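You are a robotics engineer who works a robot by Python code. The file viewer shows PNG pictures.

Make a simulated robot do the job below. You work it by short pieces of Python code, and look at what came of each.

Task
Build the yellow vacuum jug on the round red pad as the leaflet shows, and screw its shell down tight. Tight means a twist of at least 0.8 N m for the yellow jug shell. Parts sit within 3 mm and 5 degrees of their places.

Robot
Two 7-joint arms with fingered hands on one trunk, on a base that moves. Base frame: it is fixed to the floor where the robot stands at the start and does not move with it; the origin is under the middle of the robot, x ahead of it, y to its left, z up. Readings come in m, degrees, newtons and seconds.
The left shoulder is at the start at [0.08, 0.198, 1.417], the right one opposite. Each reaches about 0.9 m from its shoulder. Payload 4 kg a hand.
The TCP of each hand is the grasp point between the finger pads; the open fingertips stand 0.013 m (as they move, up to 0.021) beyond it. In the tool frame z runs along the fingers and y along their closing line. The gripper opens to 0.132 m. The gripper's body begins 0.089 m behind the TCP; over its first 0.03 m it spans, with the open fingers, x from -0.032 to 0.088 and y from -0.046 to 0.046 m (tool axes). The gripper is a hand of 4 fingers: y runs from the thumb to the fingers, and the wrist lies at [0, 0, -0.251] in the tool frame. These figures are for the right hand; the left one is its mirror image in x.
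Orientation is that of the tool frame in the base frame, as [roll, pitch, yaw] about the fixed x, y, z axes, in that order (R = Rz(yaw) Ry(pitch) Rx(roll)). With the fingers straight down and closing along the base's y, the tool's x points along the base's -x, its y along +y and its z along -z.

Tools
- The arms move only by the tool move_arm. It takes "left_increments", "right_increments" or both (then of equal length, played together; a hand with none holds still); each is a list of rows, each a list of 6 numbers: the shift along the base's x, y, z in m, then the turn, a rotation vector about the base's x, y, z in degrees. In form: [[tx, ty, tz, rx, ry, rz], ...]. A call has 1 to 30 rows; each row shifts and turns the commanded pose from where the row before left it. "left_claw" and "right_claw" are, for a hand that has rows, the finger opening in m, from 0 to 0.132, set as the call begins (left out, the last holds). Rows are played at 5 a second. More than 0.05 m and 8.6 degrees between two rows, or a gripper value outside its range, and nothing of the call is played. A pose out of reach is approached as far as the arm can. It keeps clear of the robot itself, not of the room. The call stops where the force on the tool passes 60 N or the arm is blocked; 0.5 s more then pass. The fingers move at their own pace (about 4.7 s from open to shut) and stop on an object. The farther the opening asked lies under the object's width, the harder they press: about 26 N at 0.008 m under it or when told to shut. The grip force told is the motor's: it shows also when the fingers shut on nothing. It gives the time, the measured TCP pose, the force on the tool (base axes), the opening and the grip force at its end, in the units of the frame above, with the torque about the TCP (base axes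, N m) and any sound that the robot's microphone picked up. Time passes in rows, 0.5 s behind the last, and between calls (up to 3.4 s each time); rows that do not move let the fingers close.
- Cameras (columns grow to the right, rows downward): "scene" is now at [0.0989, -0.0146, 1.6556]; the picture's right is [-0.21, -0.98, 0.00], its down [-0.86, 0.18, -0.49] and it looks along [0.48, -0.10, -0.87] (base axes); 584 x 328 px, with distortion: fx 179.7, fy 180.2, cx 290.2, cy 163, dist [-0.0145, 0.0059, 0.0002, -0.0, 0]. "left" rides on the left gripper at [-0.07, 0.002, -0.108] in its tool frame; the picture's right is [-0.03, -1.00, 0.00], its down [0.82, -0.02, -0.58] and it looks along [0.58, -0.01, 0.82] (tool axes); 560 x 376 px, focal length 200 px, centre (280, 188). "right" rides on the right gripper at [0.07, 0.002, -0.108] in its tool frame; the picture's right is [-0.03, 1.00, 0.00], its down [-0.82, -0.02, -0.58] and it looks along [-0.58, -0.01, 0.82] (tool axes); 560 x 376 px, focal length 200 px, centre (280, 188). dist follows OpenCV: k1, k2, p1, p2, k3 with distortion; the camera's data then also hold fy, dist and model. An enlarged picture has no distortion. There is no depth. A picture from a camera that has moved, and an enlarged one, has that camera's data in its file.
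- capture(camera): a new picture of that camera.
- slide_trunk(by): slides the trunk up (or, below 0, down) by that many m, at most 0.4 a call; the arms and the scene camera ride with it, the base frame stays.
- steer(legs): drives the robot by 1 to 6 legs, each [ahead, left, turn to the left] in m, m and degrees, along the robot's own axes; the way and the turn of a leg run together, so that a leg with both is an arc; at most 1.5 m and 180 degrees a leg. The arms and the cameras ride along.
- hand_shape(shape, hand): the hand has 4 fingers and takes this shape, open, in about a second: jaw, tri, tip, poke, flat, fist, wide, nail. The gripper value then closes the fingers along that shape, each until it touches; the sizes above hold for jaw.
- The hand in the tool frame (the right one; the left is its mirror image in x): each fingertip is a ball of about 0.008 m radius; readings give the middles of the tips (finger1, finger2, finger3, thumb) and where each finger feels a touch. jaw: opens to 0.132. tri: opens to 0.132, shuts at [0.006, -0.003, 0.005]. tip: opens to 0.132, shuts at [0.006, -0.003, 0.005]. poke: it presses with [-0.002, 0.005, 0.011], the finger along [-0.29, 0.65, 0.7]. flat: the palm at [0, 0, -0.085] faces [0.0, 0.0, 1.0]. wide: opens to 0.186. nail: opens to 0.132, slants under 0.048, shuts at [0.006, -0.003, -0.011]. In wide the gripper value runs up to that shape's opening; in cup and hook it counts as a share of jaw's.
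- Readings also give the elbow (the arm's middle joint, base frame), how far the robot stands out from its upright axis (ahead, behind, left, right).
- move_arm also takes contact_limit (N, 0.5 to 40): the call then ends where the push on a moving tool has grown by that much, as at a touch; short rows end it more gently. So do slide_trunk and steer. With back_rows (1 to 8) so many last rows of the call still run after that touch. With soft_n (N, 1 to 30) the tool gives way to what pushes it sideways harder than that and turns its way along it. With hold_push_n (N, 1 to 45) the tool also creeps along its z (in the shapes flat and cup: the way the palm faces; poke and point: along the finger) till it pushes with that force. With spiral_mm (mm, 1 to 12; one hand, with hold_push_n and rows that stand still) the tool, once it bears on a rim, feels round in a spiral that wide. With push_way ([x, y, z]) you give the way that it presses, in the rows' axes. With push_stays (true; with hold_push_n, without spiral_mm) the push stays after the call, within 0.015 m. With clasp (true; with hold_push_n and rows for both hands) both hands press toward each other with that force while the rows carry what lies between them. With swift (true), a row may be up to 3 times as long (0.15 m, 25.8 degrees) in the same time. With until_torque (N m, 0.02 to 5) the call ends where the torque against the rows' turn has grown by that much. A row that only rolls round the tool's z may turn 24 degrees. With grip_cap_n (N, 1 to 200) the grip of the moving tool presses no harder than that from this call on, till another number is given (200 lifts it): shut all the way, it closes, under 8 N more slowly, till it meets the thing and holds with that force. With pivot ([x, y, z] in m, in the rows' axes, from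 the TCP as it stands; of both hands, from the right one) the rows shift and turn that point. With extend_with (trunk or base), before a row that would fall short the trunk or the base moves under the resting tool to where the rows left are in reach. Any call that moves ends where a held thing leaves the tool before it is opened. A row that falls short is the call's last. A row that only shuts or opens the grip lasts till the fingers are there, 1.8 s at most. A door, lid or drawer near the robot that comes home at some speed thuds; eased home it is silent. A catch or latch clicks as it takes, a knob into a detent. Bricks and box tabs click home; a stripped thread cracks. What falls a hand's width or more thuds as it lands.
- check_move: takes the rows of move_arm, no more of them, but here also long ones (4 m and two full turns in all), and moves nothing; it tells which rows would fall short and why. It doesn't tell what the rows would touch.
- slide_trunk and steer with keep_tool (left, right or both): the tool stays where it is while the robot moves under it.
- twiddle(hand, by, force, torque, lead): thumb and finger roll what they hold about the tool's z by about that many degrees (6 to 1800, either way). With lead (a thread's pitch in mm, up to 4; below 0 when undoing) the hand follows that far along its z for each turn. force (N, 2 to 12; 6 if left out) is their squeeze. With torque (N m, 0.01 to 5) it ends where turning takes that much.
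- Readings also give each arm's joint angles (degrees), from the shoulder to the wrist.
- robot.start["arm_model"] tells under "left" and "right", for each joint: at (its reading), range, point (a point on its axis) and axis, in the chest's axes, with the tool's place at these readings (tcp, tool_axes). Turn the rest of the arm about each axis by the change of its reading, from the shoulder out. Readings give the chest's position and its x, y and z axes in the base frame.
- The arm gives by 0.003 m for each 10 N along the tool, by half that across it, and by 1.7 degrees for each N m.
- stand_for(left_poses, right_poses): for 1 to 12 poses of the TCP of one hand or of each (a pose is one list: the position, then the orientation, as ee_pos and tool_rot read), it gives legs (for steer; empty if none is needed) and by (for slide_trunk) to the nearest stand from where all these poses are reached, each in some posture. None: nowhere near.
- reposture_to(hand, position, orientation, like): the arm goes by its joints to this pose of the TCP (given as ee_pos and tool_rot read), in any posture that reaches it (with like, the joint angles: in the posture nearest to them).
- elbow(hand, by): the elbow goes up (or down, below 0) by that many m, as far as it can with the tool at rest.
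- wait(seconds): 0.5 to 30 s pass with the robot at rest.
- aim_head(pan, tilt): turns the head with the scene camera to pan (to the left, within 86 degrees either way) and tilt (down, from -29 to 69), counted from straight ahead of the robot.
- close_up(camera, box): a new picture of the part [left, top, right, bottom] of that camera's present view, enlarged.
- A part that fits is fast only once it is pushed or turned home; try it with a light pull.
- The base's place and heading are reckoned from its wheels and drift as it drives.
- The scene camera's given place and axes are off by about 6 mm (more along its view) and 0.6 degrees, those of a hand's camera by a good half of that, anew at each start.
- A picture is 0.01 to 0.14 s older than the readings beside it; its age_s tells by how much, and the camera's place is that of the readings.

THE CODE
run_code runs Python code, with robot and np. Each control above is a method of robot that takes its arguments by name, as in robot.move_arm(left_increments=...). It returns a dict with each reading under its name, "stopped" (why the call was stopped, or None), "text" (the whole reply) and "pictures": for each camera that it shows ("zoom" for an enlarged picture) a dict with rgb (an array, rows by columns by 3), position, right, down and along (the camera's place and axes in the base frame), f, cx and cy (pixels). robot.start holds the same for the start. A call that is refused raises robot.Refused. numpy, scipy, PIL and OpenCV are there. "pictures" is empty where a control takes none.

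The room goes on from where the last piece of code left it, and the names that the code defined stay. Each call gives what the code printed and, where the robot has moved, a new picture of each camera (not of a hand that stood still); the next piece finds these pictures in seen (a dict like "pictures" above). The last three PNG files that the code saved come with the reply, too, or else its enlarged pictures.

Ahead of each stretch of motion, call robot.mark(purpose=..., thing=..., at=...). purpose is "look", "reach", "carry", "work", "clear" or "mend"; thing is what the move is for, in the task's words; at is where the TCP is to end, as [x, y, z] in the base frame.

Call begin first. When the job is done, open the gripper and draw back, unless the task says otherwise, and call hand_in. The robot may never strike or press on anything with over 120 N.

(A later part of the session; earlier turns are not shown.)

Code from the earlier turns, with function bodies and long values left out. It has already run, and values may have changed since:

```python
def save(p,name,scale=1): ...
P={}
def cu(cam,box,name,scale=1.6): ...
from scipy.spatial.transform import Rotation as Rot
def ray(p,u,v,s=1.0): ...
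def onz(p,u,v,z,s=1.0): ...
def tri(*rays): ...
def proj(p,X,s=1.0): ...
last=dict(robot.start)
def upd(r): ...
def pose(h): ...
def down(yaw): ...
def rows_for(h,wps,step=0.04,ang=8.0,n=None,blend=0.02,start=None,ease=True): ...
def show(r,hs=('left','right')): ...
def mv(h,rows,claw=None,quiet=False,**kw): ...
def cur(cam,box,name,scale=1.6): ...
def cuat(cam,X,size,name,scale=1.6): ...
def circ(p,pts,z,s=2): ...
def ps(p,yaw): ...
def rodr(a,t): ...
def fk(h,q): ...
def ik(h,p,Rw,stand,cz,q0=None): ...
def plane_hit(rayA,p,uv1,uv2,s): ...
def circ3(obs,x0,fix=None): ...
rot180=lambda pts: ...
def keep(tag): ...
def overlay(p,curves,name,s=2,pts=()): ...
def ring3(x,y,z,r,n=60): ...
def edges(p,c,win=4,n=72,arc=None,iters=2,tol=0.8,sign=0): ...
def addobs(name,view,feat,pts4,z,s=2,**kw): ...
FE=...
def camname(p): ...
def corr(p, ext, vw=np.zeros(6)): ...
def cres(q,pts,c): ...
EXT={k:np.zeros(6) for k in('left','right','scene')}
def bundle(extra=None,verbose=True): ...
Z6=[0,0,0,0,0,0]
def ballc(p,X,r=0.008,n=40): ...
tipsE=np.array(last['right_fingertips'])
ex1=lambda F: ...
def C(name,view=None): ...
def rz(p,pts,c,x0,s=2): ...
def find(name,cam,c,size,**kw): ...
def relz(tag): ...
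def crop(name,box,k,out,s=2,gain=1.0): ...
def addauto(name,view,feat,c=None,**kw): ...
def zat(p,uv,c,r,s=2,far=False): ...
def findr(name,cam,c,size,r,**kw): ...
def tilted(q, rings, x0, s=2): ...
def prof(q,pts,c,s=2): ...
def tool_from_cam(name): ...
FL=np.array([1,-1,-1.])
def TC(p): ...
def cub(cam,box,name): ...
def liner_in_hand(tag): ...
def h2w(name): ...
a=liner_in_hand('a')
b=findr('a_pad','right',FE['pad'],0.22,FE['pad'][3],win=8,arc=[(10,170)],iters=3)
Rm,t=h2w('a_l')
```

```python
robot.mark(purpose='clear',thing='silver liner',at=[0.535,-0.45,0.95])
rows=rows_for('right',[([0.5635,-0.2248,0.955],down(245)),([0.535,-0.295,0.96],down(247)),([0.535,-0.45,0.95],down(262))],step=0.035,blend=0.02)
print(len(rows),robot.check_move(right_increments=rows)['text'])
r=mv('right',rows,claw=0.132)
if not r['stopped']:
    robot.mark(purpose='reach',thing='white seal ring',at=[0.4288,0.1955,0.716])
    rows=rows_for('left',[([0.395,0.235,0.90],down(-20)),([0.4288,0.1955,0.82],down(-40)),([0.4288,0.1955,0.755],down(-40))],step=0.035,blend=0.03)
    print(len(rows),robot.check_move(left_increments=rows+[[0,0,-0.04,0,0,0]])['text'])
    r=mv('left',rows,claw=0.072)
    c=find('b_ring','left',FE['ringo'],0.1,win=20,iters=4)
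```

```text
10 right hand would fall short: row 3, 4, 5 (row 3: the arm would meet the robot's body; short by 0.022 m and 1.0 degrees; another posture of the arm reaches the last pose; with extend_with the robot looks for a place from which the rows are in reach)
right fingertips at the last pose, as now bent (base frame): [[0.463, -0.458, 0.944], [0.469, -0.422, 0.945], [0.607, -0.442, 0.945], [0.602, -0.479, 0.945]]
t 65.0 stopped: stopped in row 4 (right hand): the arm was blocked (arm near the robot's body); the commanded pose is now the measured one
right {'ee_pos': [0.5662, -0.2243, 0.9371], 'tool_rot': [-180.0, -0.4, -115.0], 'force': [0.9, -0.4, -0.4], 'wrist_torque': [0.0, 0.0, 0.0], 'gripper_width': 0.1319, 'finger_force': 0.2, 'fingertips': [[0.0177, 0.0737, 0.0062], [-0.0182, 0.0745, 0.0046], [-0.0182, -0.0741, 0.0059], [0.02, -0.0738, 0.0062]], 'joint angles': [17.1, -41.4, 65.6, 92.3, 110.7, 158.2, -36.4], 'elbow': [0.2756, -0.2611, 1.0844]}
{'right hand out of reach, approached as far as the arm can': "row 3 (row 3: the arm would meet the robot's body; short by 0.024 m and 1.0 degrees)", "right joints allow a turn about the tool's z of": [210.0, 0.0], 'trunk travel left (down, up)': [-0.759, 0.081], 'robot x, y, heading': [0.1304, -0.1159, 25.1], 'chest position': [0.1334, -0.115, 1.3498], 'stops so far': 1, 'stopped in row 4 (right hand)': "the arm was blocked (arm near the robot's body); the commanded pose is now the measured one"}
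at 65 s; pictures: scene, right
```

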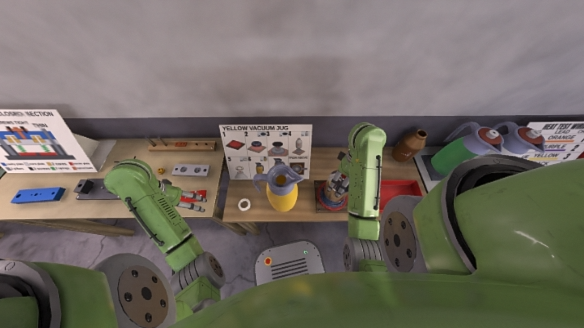

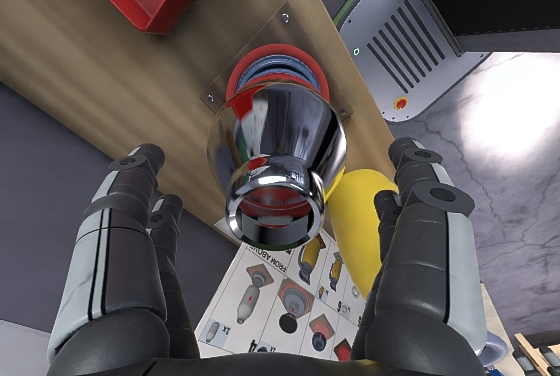

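```python
stand=(0.1335,-0.1145,24.8)
for h,n,p,y,cz in [('left','ring',[0.4288,0.1955,0.712],-40,1.428),('left','padL',[0.566,-0.225,1.0],-40,1.428),('left','shell',[0.502,0.015,0.945],102,1.428),('left','high',[0.566,-0.225,1.235],70,1.428),('left','low',[0.566,-0.225,0.965],70,1.428)]:
    q,e,pts=ik(h,p,down(y),stand,cz);print(h,n,round(e,2),np.round(q).astype(int),np.round(pts[3],2))
keep('b')
def mouth(tag,cam='right',c=None,size=0.1,**kw):
    return findr(tag+'_m',cam,c if c is not None else [0.566,-0.226,0.969,0.0193],size,0.0193,**kw)
a=mouth('b',win=10,iters=4)
b=findr('b_pad','right',FE['pad'],0.22,FE['pad'][3],win=8,arc=[(10,170)],iters=3);print(a-b)
```

```text
left ring 0.0 [ -7  -3  10  64 156  84   8] [0.17 0.11 1.1 ]
left padL 0.0 [-61  29  28  45 134 128  40] [ 0.32 -0.05  1.22]
left shell 0.0 [-37  -3  26  88 123 144 147] [0.21 0.08 1.12]
left high 0.0 [-61  40  64  14 107 163 123] [ 0.33 -0.06  1.38]
left low 0.0 [-61  35  10  54 137 124 153] [ 0.32 -0.04  1.2 ]
b_m [ 0.5658 -0.227   0.969   0.0198] 40
   by size: [ 0.565  -0.2283  0.9706]
b_pad [ 0.5683 -0.224   0.7267  0.0759] 32
   by size: [ 0.5684 -0.2238  0.7257]
[-0.0034 -0.0045  0.2449]
at 65 s; pictures: b_m.png, b_pad.png
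```

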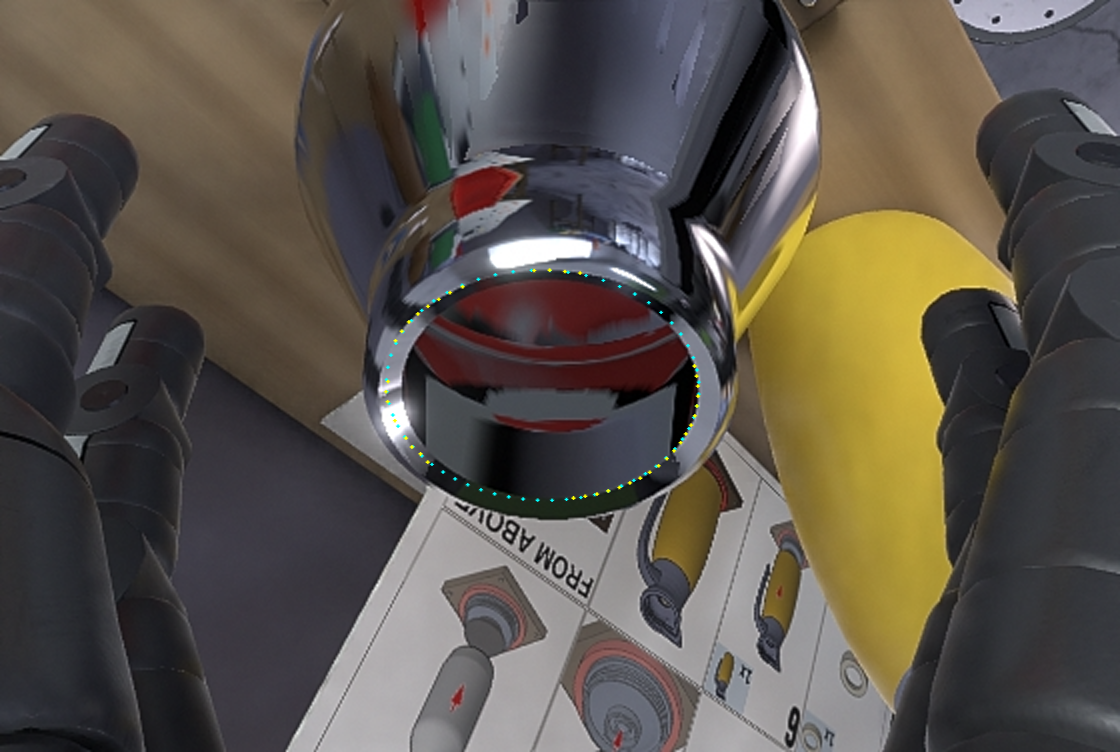

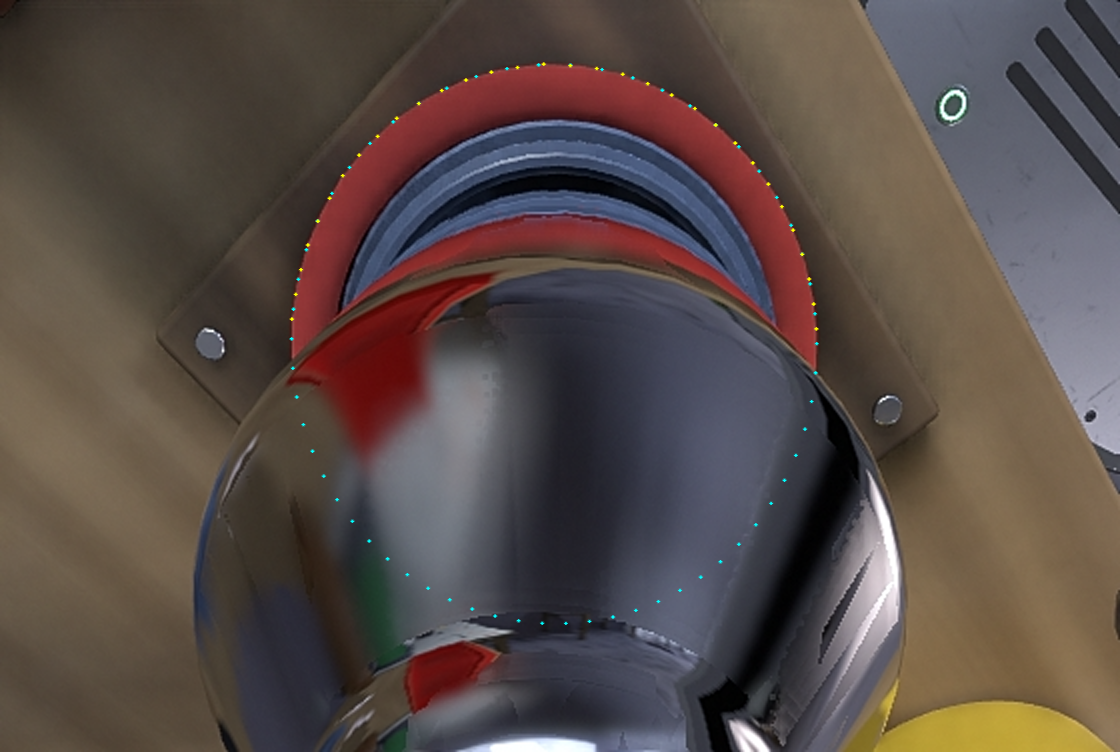

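```python
def bysize(q,pts,z,r,s=2):
    c,rr,e=circ(q,pts,z,s);o=q['position'];return o+(np.r_[c,z]-o)*r/rr
print(bysize(C('b_m'),[(402,385),(699,392),(550,270),(550,500),(660,305),(650,475)],0.969,0.0193)-b)
robot.mark(purpose='clear',thing='silver liner',at=[0.56,-0.46,1.0])
r=upd(robot.slide_trunk(by=0.078));show(r,('right',))
cuat('right',[0.566,-0.226,0.969],0.1,'c_m',2);b=findr('c_pad','right',FE['pad'],0.22,FE['pad'][3],win=8,arc=[(10,170)],iters=3)
def go(h,rows,**kw):
    t=robot.check_move(**{h+'_increments':rows})['text']
    if not t.startswith('every row'): print('NOT MOVED:',t);return None
    return mv(h,rows,**kw)
r=go('right',rows_for('right',[([0.566,-0.31,1.008],down(248)),([0.56,-0.46,1.0],down(268))],step=0.035))
```

```text
[-0.0038 -0.0029  0.2437]
t 66.5 stopped: the arm was blocked (arm near the robot's body); the commanded pose is now the measured one
right {'ee_pos': [0.5649, -0.2241, 1.0037], 'tool_rot': [179.9, -0.4, -115.0], 'force': [0.5, -0.4, 0.9], 'wrist_torque': [-0.04, 0.0, -0.02], 'gripper_width': 0.1319, 'finger_force': 0.1, 'fingertips': [[0.0177, 0.0737, 0.0062], [-0.0182, 0.0745, 0.0046], [-0.0182, -0.0741, 0.0059], [0.02, -0.0738, 0.0062]], 'joint angles': [17.1, -42.5, 67.6, 91.6, 110.0, 159.0, -37.0], 'elbow': [0.2781, -0.2603, 1.1517]}
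{'trunk travel left (down, up)': [-0.821, 0.019], 'robot x, y, heading': [0.1304, -0.116, 25.1], 'chest position': [0.1337, -0.1138, 1.4108], 'stops so far': 2}
c_pad [ 0.5672 -0.2255  0.7267  0.0761] 32
   by size: [ 0.5673 -0.2254  0.7264]
t 67.2 stopped: stopped in row 2 (right hand): the arm was blocked (arm near the robot's body); the commanded pose is now the measured one
right {'ee_pos': [0.5648, -0.224, 1.0033], 'tool_rot': [-180.0, -0.4, -115.0], 'force': [-0.2, -0.1, -0.4], 'wrist_torque': [0.0, 0.02, 0.03], 'gripper_width': 0.1319, 'finger_force': 0.2, 'fingertips': [[0.0177, 0.0737, 0.0062], [-0.0182, 0.0745, 0.0046], [-0.0182, -0.0741, 0.0059], [0.02, -0.0738, 0.0062]], 'joint angles': [17.0, -42.4, 67.3, 91.7, 110.1, 158.8, -36.9], 'elbow': [0.2781, -0.2603, 1.1517]}
{"right joints allow a turn about the tool's z of": [210.0, 0.0], 'trunk travel left (down, up)': [-0.821, 0.019], 'robot x, y, heading': [0.1304, -0.1159, 25.1], 'chest position': [0.1335, -0.1138, 1.411], 'stops so far': 3, 'stopped in row 2 (right hand)': "the arm was blocked (arm near the robot's body); the commanded pose is now the measured one"}
at 67 s; pictures: scene, right, left, c_m.png, c_pad.png
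```

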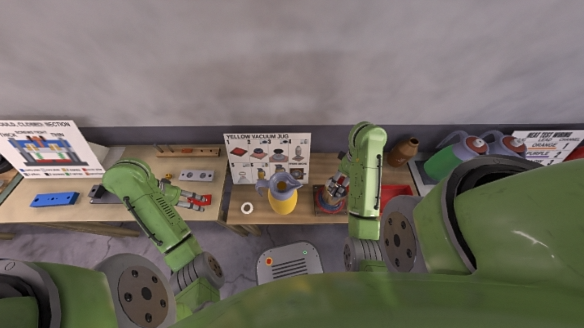

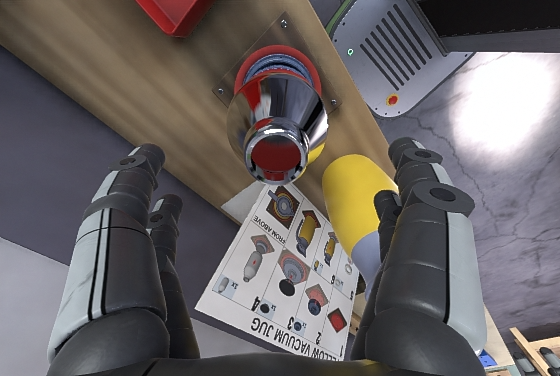

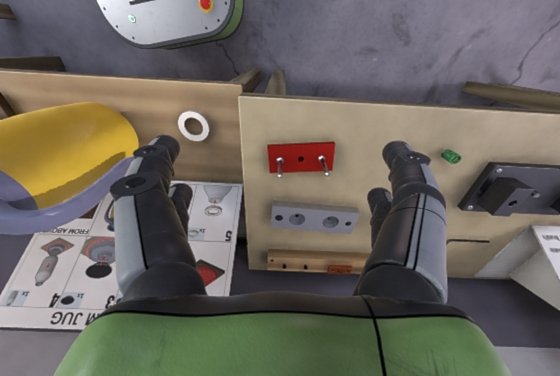

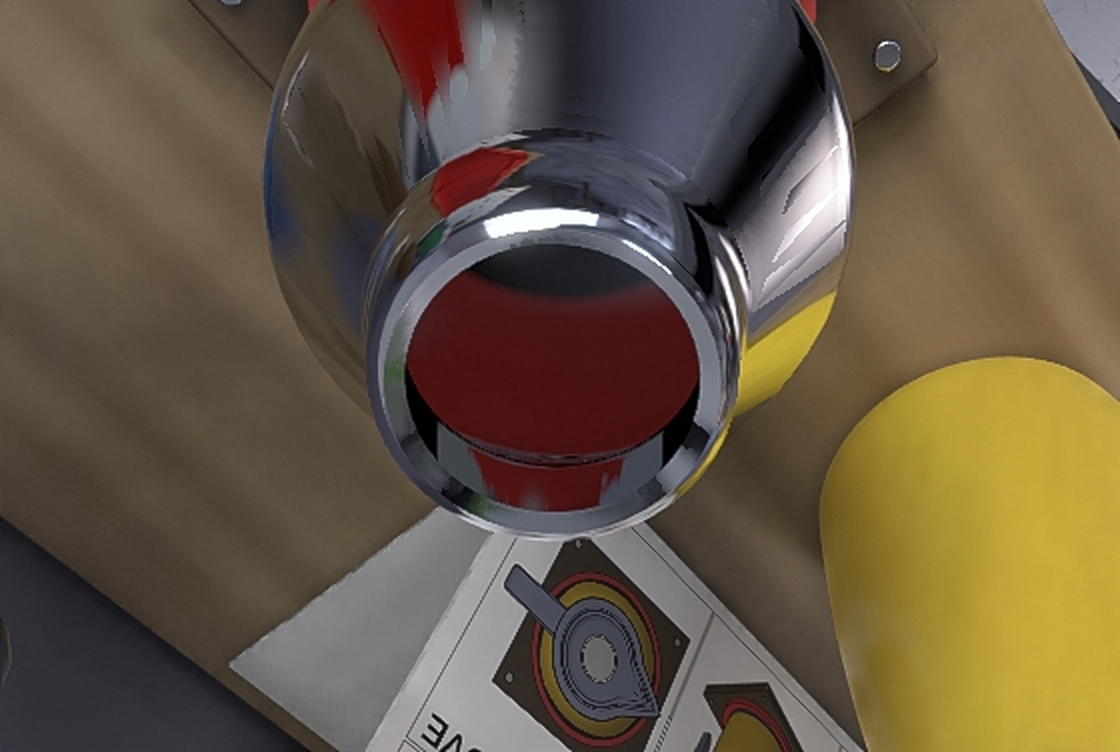

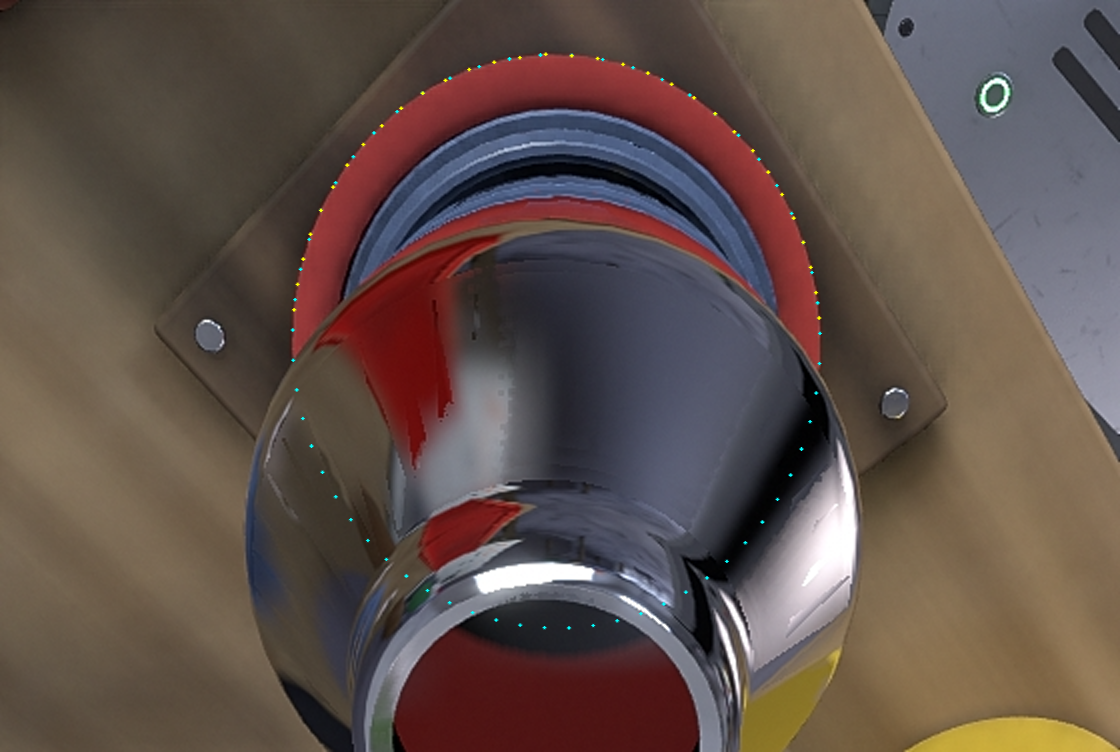

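```python
keep('c')
q=C('c_m');c,rr,_=circ(q,[(406,372),(699,378),(552,244),(553,512)],0.969);pts,c=edges(q,[*c,0.969,rr],win=2.5);o=q['position'];a=o+(c[:3]-o)*0.0193/c[3];print(a,a-b,len(pts))
Robs=Rot.from_euler('x',15,degrees=True)*down(268)
rows=[[0,0,-0.012,0,-2,-3]]
p,R=pose('right');st=(p+[0,0,-0.012],Rot.from_rotvec([0,-2,-3],degrees=True)*R)
rows+=rows_for('right',[([0.555,-0.30,0.98],down(243)),([0.565,-0.45,0.965],Robs)],step=0.035,start=st)
print(len(rows),robot.check_move(right_increments=rows)['text'])
def simrows(h,rows,cz):
    p,R=pose(h);q=np.array(last[h+'_joint angles'])
    for w in rows:
        p=p+w[:3];R=Rot.from_rotvec(w[3:],degrees=True)*R;q,e,pts=ik(h,p,R,stand,cz,q0=q);print(p,np.round(q).astype(int),round(e,2))
simrows('right',rows,1.411)
```

```text
[ 0.5652 -0.2262  0.9686] [-0.0021 -0.0007  0.2422] 70
9 every row is in reach
right fingertips at the last pose, as now bent (base frame): [[0.49, -0.464, 0.955], [0.492, -0.429, 0.965], [0.639, -0.434, 0.964], [0.638, -0.47, 0.954]]
[ 0.5648 -0.224   0.9913] [ 17 -44  66  93 118 149 -25] 0.0
[ 0.5627 -0.24    0.9889] [ 20 -44  65  93 119 149 -29] 0.0
[ 0.5586 -0.2721  0.9842] [ 27 -44  64  94 119 149 -36] 0.0
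[ 0.5557 -0.3042  0.9797] [ 34 -44  64  92 120 148 -44] 0.0
[ 0.5574 -0.3365  0.9763] [ 44 -42  65  89 124 148 -57] 0.0
[ 0.5596 -0.369   0.9731] [ 52 -39  67  83 127 148 -69] 0.0
[ 0.5618 -0.4014  0.9699] [ 59 -36  70  74 129 149 -82] 0.0
[ 0.5639 -0.4338  0.9666] [ 65 -30  73  63 130 149 -93] 0.0
[ 0.565 -0.45   0.965] [ 67 -27  74  56 131 149 -98] 0.0
at 67 s; pictures: scene
```

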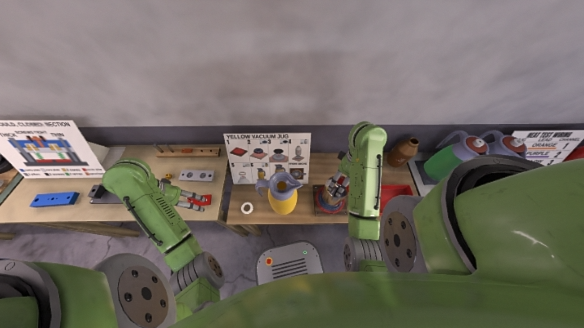

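```python
robot.mark(purpose='clear',thing='silver liner',at=[0.565,-0.45,0.965])
r=go('right',rows)
if r and not r['stopped']:
    robot.mark(purpose='reach',thing='white seal ring',at=[0.4288,0.1955,0.716])
    rows=rows_for('left',[([0.395,0.235,0.92],down(-20)),([0.4288,0.1955,0.83],down(-40)),([0.4288,0.1955,0.755],down(-40))],step=0.038,blend=0.03)
    r=go('left',rows,claw=0.07)
    if r: c=find('d_ring','left',FE['ringo'],0.1,win=20,iters=4)
```

```text
t 68.6 stopped: stopped in row 5 (right hand): the arm was blocked (arm near the robot's body); the commanded pose is now the measured one
right {'ee_pos': [0.557, -0.2764, 0.9835], 'tool_rot': [-179.5, 0.5, -117.1], 'force': [0.0, -0.6, 0.6], 'wrist_torque': [-0.02, -0.03, 0.0], 'gripper_width': 0.1319, 'finger_force': 0.1, 'fingertips': [[0.0177, 0.0737, 0.0062], [-0.0182, 0.0745, 0.0046], [-0.0182, -0.0741, 0.0059], [0.02, -0.0738, 0.0062]], 'joint angles': [28.6, -42.5, 60.9, 96.2, 117.9, 150.9, -39.0], 'elbow': [0.2619, -0.2591, 1.142]}
{"right joints allow a turn about the tool's z of": [220.0, 0.0], 'trunk travel left (down, up)': [-0.822, 0.018], 'robot x, y, heading': [0.1304, -0.116, 25.1], 'chest position': [0.131, -0.1133, 1.4123], 'stops so far': 4, 'stopped in row 5 (right hand)': "the arm was blocked (arm near the robot's body); the commanded pose is now the measured one"}
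at 69 s; pictures: scene, right
```

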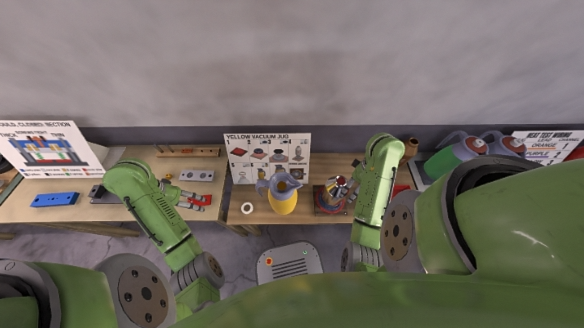

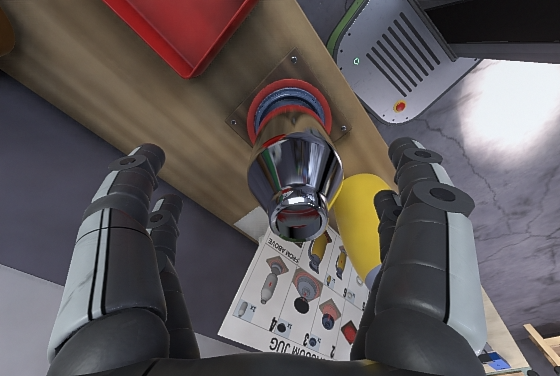

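```python
cuat('right',[0.566,-0.226,0.969],0.1,'e_m',2);b=findr('e_pad','right',FE['pad'],0.22,FE['pad'][3],win=8,arc=[(10,170)],iters=3)
Robs=Rot.from_rotvec(np.radians(12)*np.array([np.cos(np.radians(20)),np.sin(np.radians(20)),0]))*down(290)
rows=rows_for('right',[([0.595,-0.345,0.97],down(224)),([0.64,-0.42,0.935],down(232)),([0.655,-0.455,0.93],Robs)],step=0.03)
print(len(rows),robot.check_move(right_increments=rows)['text']);simrows('right',rows,1.411)
```

```text
e_pad [ 0.5671 -0.2255  0.7267  0.0754] 32
   by size: [ 0.5675 -0.2245  0.7233]
15 every row is in reach
right fingertips at the last pose, as now bent (base frame): [[0.591, -0.496, 0.92], [0.579, -0.463, 0.929], [0.719, -0.413, 0.929], [0.731, -0.446, 0.92]]
[ 0.5637 -0.2886  0.9811] [ 31 -43  64  92 120 148 -36] 0.0
[ 0.5772 -0.3129  0.9763] [ 35 -40  65  87 121 146 -32] 0.0
[ 0.5907 -0.3372  0.9713] [ 39 -36  66  82 123 144 -27] 0.0
[ 0.6042 -0.3604  0.9628] [ 42 -32  65  77 125 141 -28] 0.0
[ 0.6177 -0.3829  0.9523] [ 45 -27  63  72 128 137 -30] 0.0
[ 0.6312 -0.4053  0.9419] [ 48 -22  61  67 131 133 -33] 0.0
[ 0.6403 -0.421   0.9351] [ 50 -19  59  63 133 131 -37] 0.0
[ 0.6426 -0.426   0.9341] [ 51 -17  59  61 134 131 -46] 0.0
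[ 0.6445 -0.4305  0.9335] [ 52 -16  59  59 135 132 -54] 0.0
[ 0.6464 -0.4349  0.9329] [ 54 -14  59  56 136 132 -63] 0.0
[ 0.6483 -0.4394  0.9322] [ 55 -12  60  53 137 132 -71] 0.0
[ 0.6502 -0.4439  0.9316] [ 55 -10  60  50 138 133 -80] 0.0
[ 0.6521 -0.4483  0.931 ] [ 56  -8  60  46 138 133 -88] 0.0
[ 0.654  -0.4528  0.9303] [ 57  -5  59  43 138 134 -96] 0.0
[ 0.655 -0.455  0.93 ] [  57   -3   59   41  138  134 -101] 0.0
at 69 s; pictures: scene, e_m.png, e_pad.png
```

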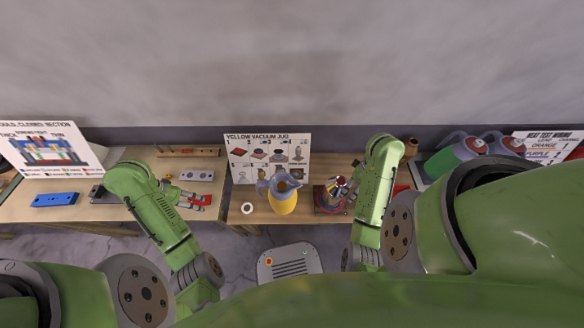

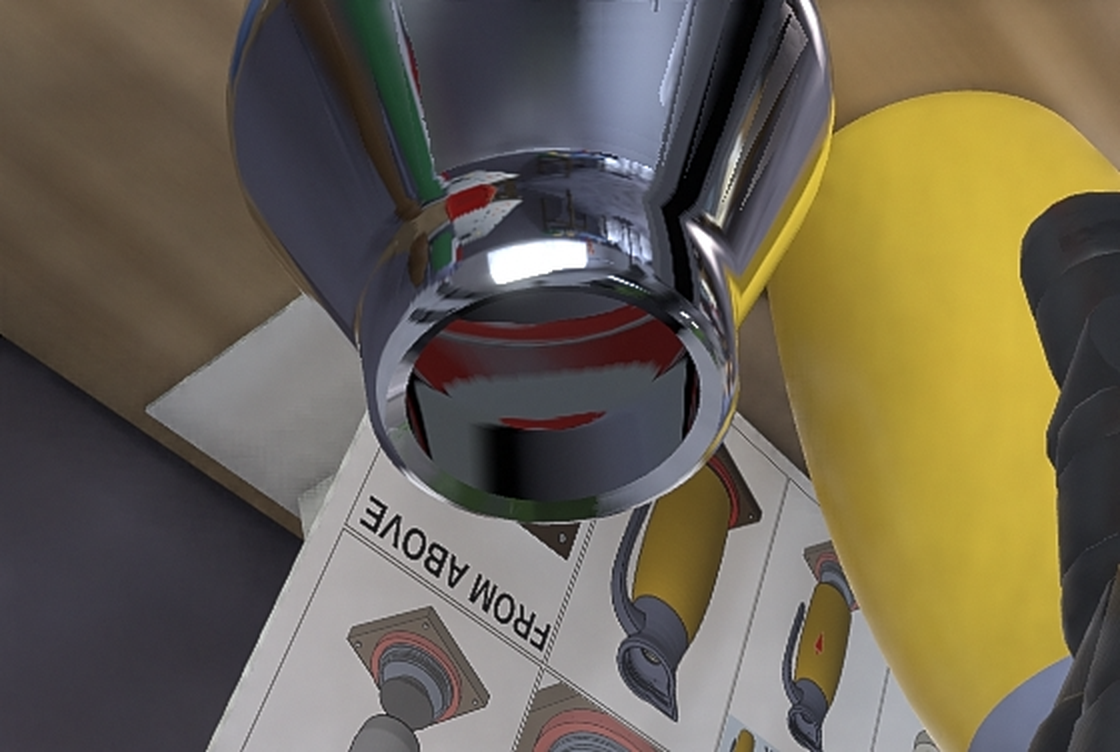

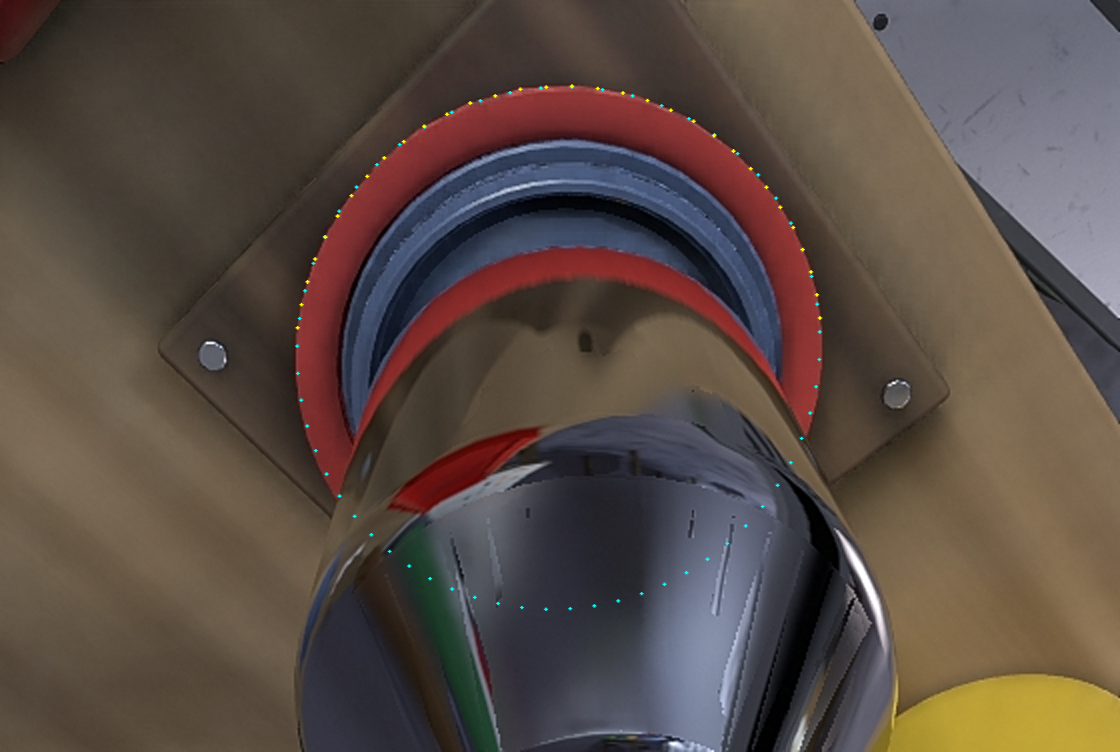

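```python
robot.mark(purpose='clear',thing='silver liner',at=[0.655,-0.455,0.93])
r=go('right',rows)
if r and not r['stopped']:
    robot.mark(purpose='reach',thing='white seal ring',at=[0.4288,0.1955,0.716])
    rows=rows_for('left',[([0.395,0.235,0.92],down(-15)),([0.4288,0.1955,0.83],down(-40)),([0.4288,0.1955,0.755],down(-40))],step=0.038,blend=0.03)
    simrows('left',rows,1.411)
    r=go('left',rows,claw=0.07)
    if r and not r['stopped']: c=find('d_ring','left',FE['ringo'],0.1,win=20,iters=4)
```

```text
t 72.7 stopped: None
right {'ee_pos': [0.6541, -0.4555, 0.9299], 'tool_rot': [-179.9, 12.3, -70.3], 'force': [-0.6, 0.2, 0.3], 'wrist_torque': [-0.02, 0.0, 0.04], 'gripper_width': 0.1319, 'finger_force': 0.0, 'fingertips': [[0.0177, 0.0737, 0.0062], [-0.0182, 0.0745, 0.0046], [-0.0182, -0.0741, 0.0059], [0.02, -0.0738, 0.0062]], 'joint angles': [57.4, -1.3, 51.1, 49.3, 134.7, 139.3, -103.7], 'elbow': [0.4105, -0.3374, 1.1647]}
{"right joints allow a turn about the tool's z of": [290.0, -70.0], 'trunk travel left (down, up)': [-0.822, 0.018], 'robot x, y, heading': [0.1304, -0.1159, 25.1], 'chest position': [0.1348, -0.1154, 1.412], 'stops so far': 4}
[0.333  0.3354 0.9847] [ 24 -35  68  81 119 148  -8] 0.0
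[0.3489 0.3096 0.9681] [ 18 -36  65  82 123 144  -5] 0.0
[0.3648 0.2838 0.9515] [ 13 -35  60  84 126 141  -4] 0.0
[0.3807 0.2581 0.9348] [  7 -33  54  87 127 138  -3] 0.0
[0.3953 0.2356 0.916 ] [  2 -29  47  89 129 135  -3] 0.0
[0.4059 0.2223 0.891 ] [ -1 -23  36  92 132 132  -5] 0.0
[0.4157 0.2108 0.8648] [ -4 -17  24  95 135 128  -7] 0.0
[0.425  0.1999 0.8382] [ -6 -11  14  95 138 122  -8] 0.0
[0.4287 0.1956 0.8067] [ -7  -9  11  91 143 114  -5] 0.0
[0.4288 0.1955 0.7723] [ -7  -8  10  84 147 105  -1] 0.0
[0.4288 0.1955 0.755 ] [ -7  -7   9  81 149 100   2] 0.0
t 75.4 stopped: None
left {'ee_pos': [0.425, 0.1942, 0.7585], 'tool_rot': [179.7, -0.2, -40.1], 'force': [-0.2, -0.8, 0.1], 'wrist_torque': [0.01, 0.0, 0.04], 'gripper_width': 0.0705, 'finger_force': 0.0, 'fingertips': [[-0.0184, 0.0432, 0.0049], [0.0185, 0.0431, 0.0051], [0.018, -0.0438, 0.0062], [-0.0179, -0.0433, 0.0047]], 'joint angles': [-6.8, -12.2, 19.3, 75.2, 149.8, 99.2, 1.5], 'elbow': [0.1405, 0.1041, 1.0874]}
{"left joints allow a turn about the tool's z of": [170.0, -170.0], 'trunk travel left (down, up)': [-0.822, 0.018], 'robot x, y, heading': [0.1304, -0.1159, 25.1], 'chest position': [0.1352, -0.1157, 1.412], 'stops so far': 4}
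d_ring [0.4292 0.193  0.7107 0.0297] 70
at 75 s; pictures: scene, right, left, d_ring.png
```

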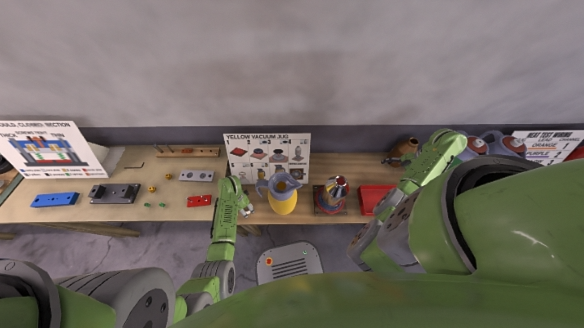

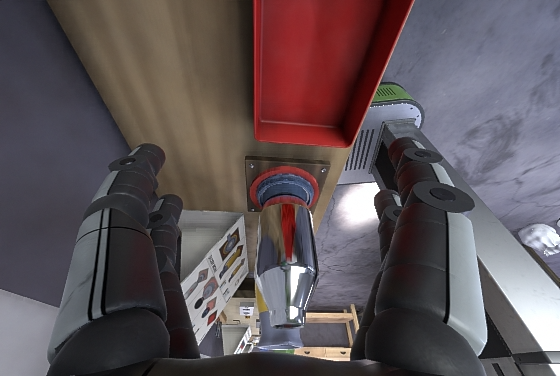

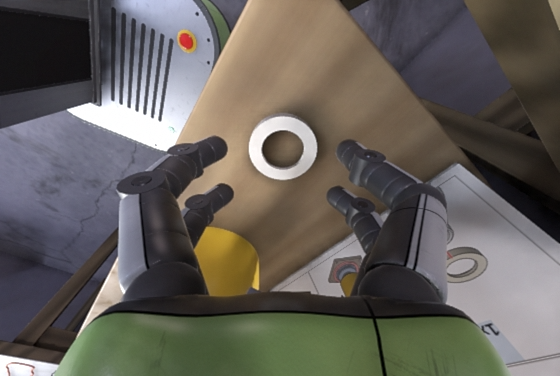

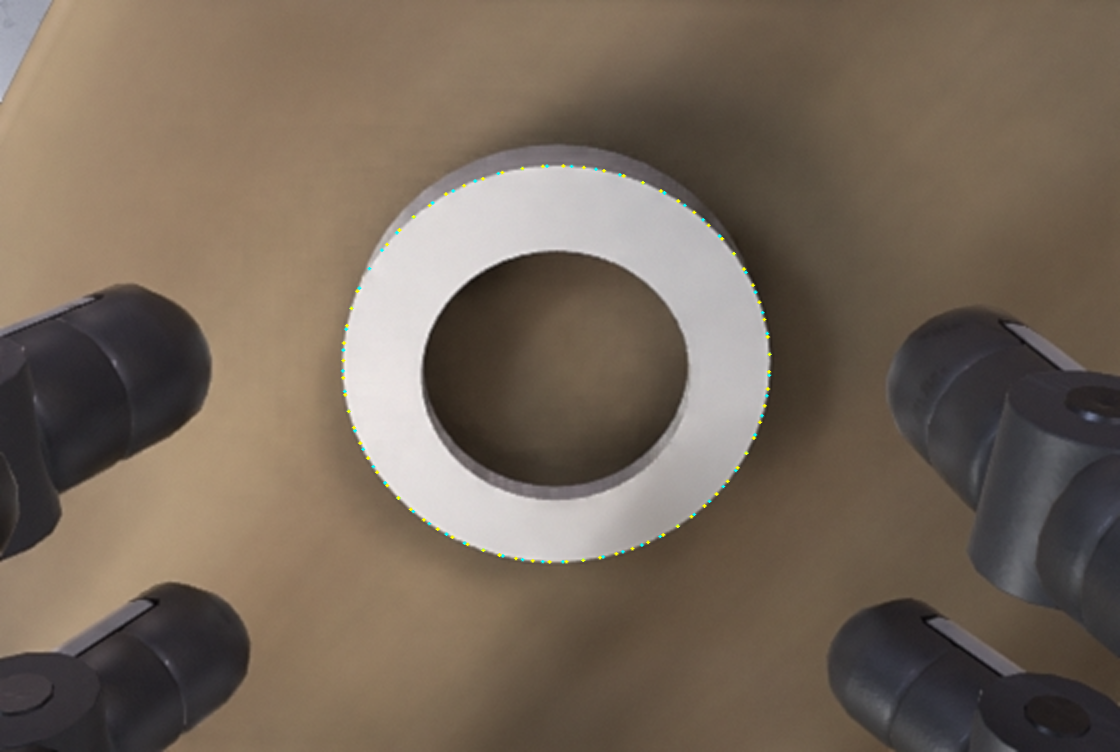

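```python
keep('d')
addauto('d_ring','d','ringo',win=20,iters=4)
bundle(ex1,verbose=False);print(EXT['left'][:3]*1000,np.degrees(EXT['left'][3:]),FE['ringo'])
q=C('d_ring');cr=FE['ringo'];print('ring bottom',zat(q,(560,145),cr,cr[3]),'top',zat(q,(560,166.5),cr,cr[3]),'flange',zat(q,(556,486),cr,0.0187,far=True),zat(q,(556,500),cr,0.0187,far=True))
qt=TC(P['d_ring']);overlay(qt,[ballc(qt,np.array(t)*FL) for t in last['left_fingertips']],'t1')
pts,c=edges(qt,[0.004,0,-0.047,0.0297],win=25,iters=4);o=qt['position'];print('ring in hand',o+(c[:3]-o)*cr[3]/c[3])
qt=TC(P['E_base']);overlay(qt,[ballc(qt,np.array(t)*FL) for t in tipsE],'t2')
z=cub('right',[235,150,340,345],'d_side');q=C('d_side','none')
overlay(q,[ring3(*FE['pad']),ring3(0.566,-0.225,0.969,0.0225),ring3(0.566,-0.225,0.902,0.052),ring3(0.566,-0.225,0.791,0.052)],'t3',s=3)
```

```text
d_ring ringo 70 [0.4292 0.193  0.7107 0.0297]
[-0.1131  1.1494 -6.8786] [-0.0138 -0.2925 -0.1769] [0.428  0.1941 0.7116 0.0298]
ring bottom 0.7021 top 0.7121 flange 0.7077 0.7119
ring in hand [ 0.0026 -0.0004 -0.0472]
at 75 s; pictures: t2.png, d_side.png, t3.png
```

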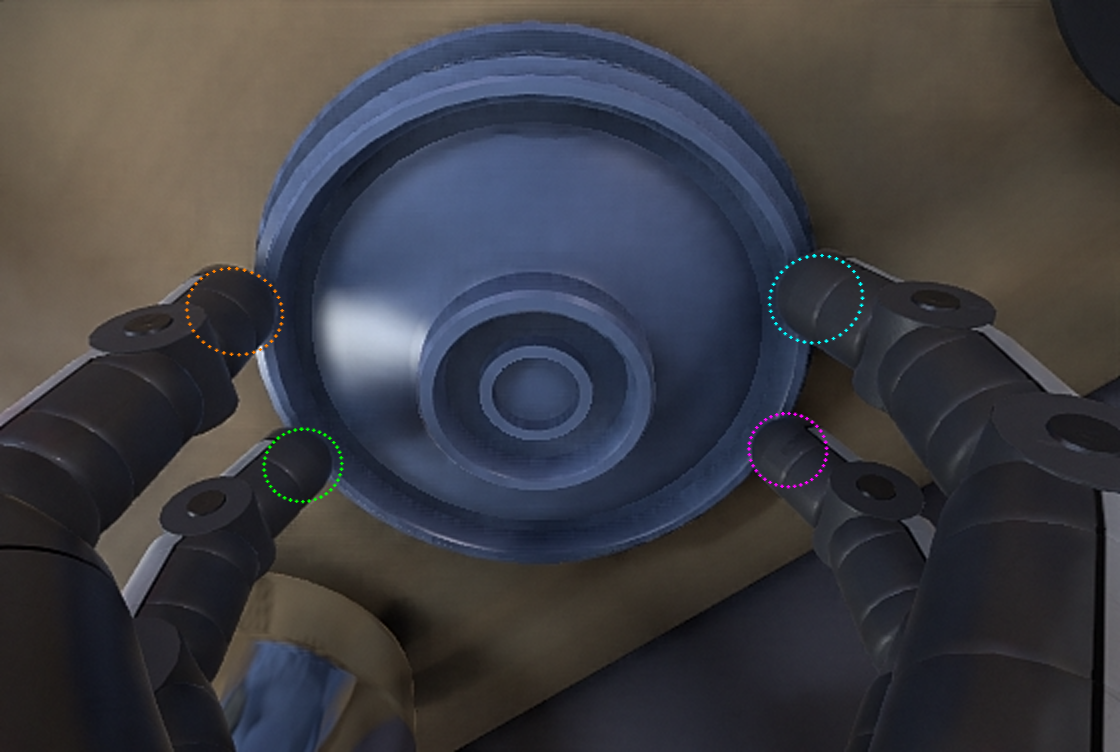

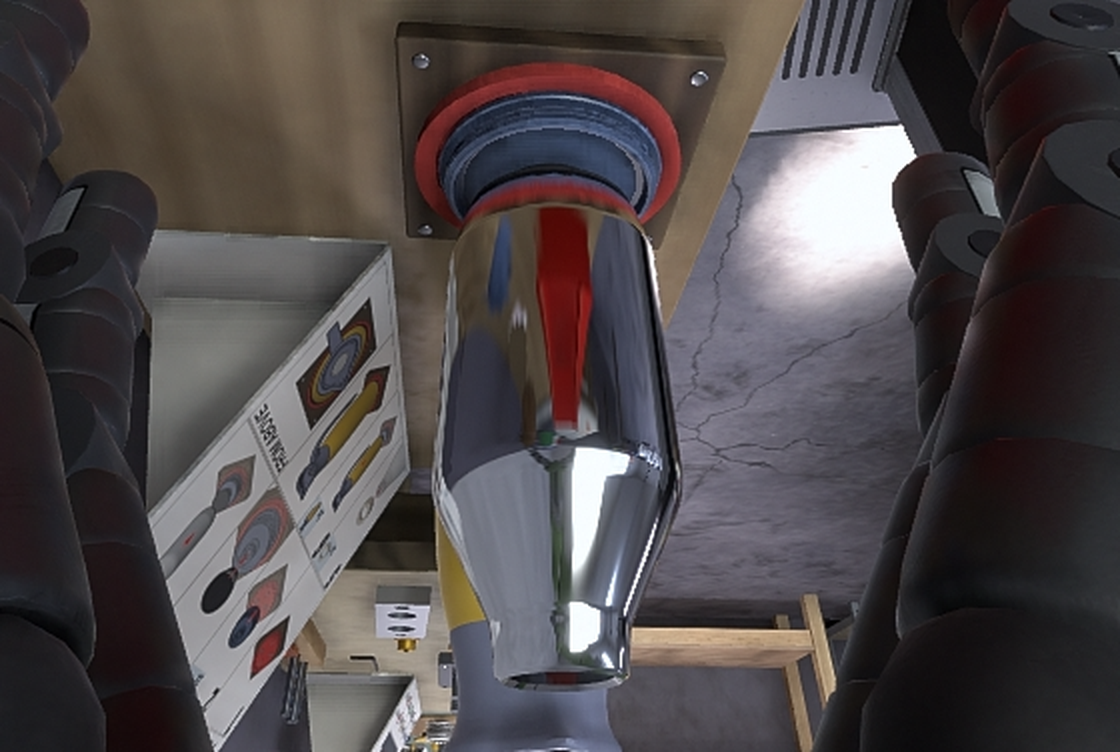

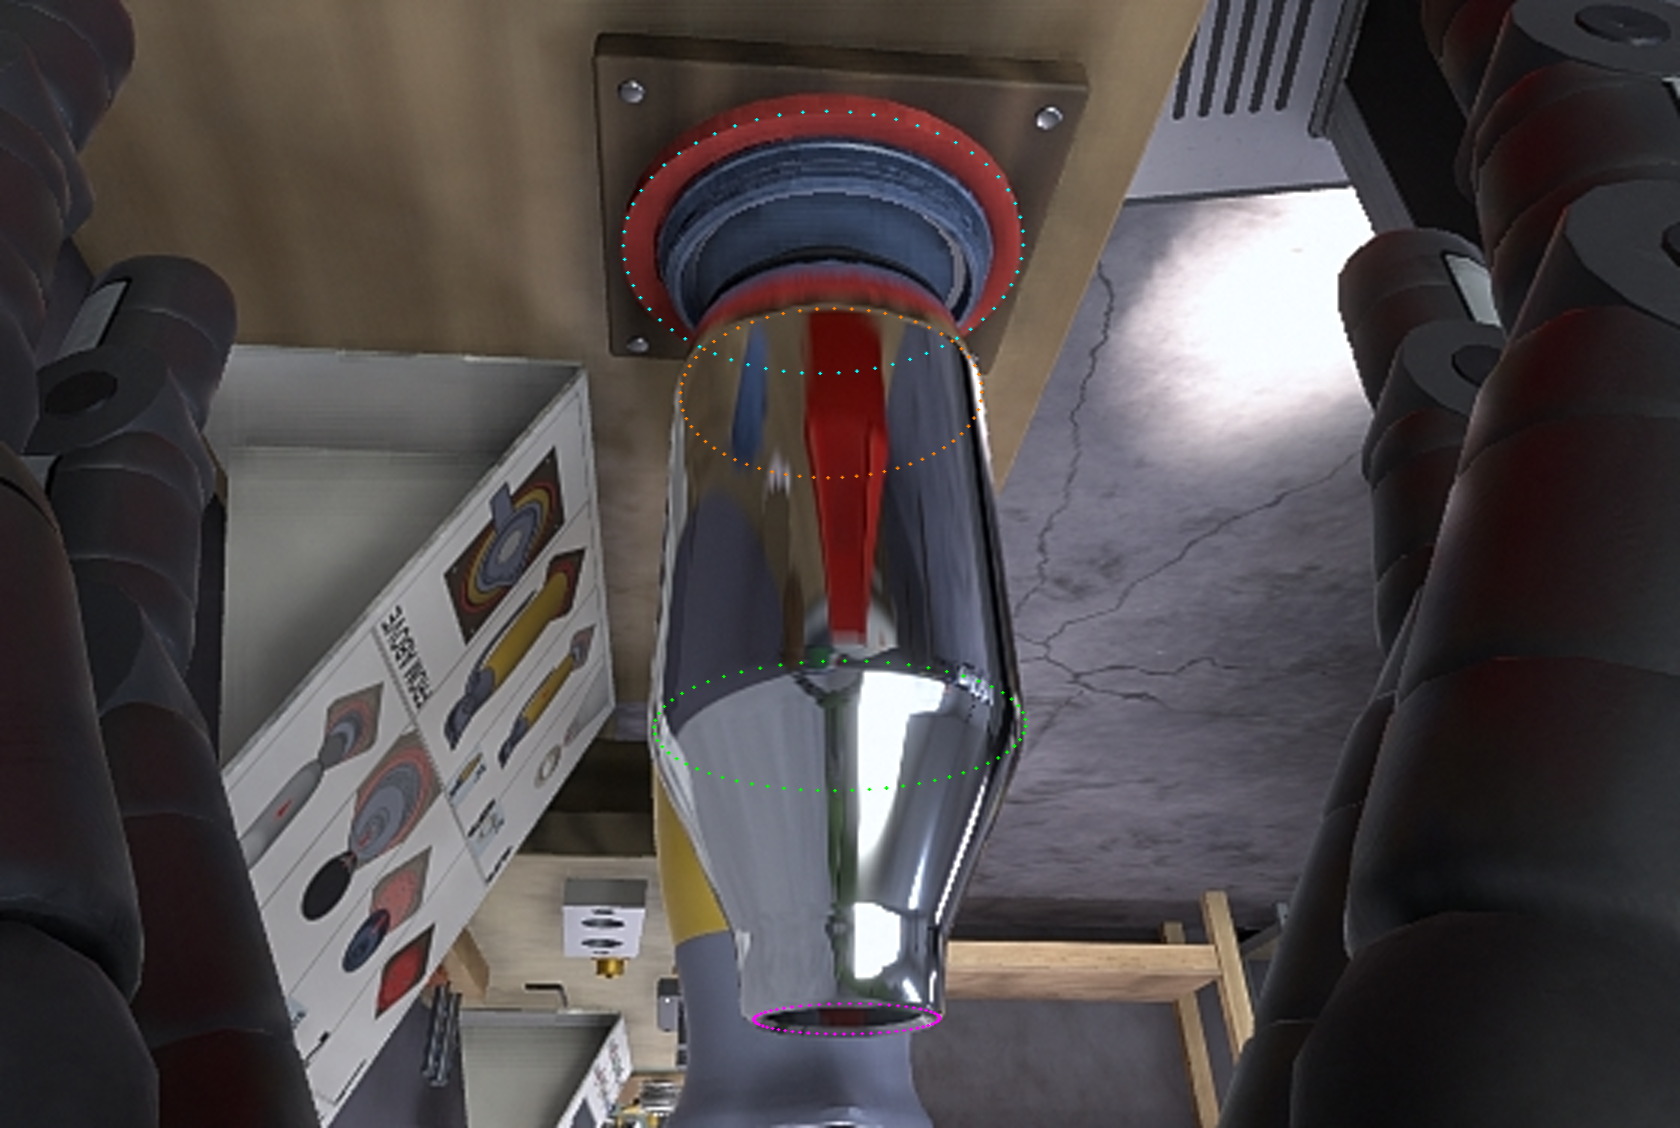

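View /workdir/runs/start0/t1.png

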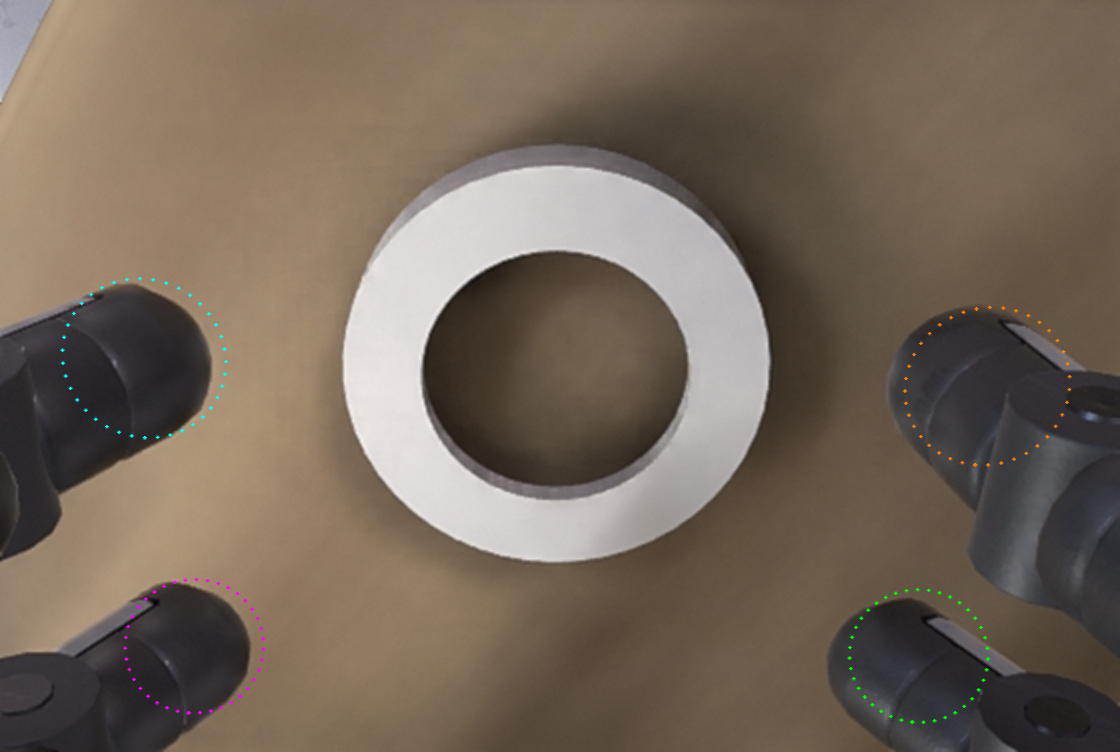

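```python
EXT['left']=EXT['left']+np.array([0.0016,0,0,0,0,0])
r=mv('left',[[0.001,-0.0008,-0.012,0,0,0],[0.001,-0.0009,-0.014,0,0,0],[0,0,-0.009,0,0,0]]+[[0,0,-0.0015,0,0,0]]*9,contact_limit=3)
def ring_in_hand(tag,z0=-0.004,c0=(0,0.0015),win=14):
    z=cub('left',[200,105,365,235],tag+'_r');qt=TC(z)
    pts,c=edges(qt,[c0[0],c0[1],z0,0.0187],win=win,iters=4,sign=1);o=qt['position'];a=o+(c[:3]-o)*0.0187/c[3]
    pts2,c2=edges(qt,[*a,0.0298],win=3,iters=2,sign=-1,tol=1.5)
    pts,c=edges(qt,[*a,0.0187],win=3,iters=2,sign=1,tol=1.5)
    t=tilted(qt,[(pts,0.0187,0),(pts2,0.0298,0)],a,s=1);print('ring in hand',a,t,c2[3]/c[3])
    overlay(qt,[ring3(*a,0.0298)],tag+'_r',pts=np.r_[pts,pts2]);return t
t=ring_in_hand('f')
```

```text
t 78.6 stopped: stopped in row 9 (left hand): the force on the tool changed by as much as was asked; the commanded pose now lies on the row's line, as far along as the tool got
left {'ee_pos': [0.4293, 0.194, 0.7155], 'tool_rot': [179.8, -0.2, -40.0], 'force': [-0.5, -0.5, 0.9], 'wrist_torque': [-0.01, 0.01, 0.0], 'gripper_width': 0.0704, 'finger_force': 0.0, 'fingertips': [[-0.0177, 0.0432, 0.005], [0.0189, 0.0426, 0.0046], [0.0182, -0.042, 0.0048], [-0.0179, -0.0433, 0.0047]], 'touch': [[-0.0193, 0.0452, 0.0158], None, [0.0177, -0.0446, 0.0135], None], 'joint angles': [-7.0, -6.4, 13.6, 67.2, 154.3, 88.6, 6.2], 'elbow': [0.159, 0.1086, 1.0821]}
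{"left joints allow a turn about the tool's z of": [180.0, -160.0], 'trunk travel left (down, up)': [-0.822, 0.018], 'robot x, y, heading': [0.1304, -0.1159, 25.1], 'chest position': [0.1351, -0.1159, 1.412], 'stops so far': 4, 'stopped in row 9 (left hand)': "the force on the tool changed by as much as was asked; the commanded pose now lies on the row's line, as far along as the tool got"}
ring in hand [-0.0009 -0.0014 -0.0032] (array([-0.0005, -0.0014, -0.0038]), array([0.0005, 0.0009, 1.    ]), 0.097) 1.5810301284424535
at 79 s; pictures: scene, left, f_r.png
```

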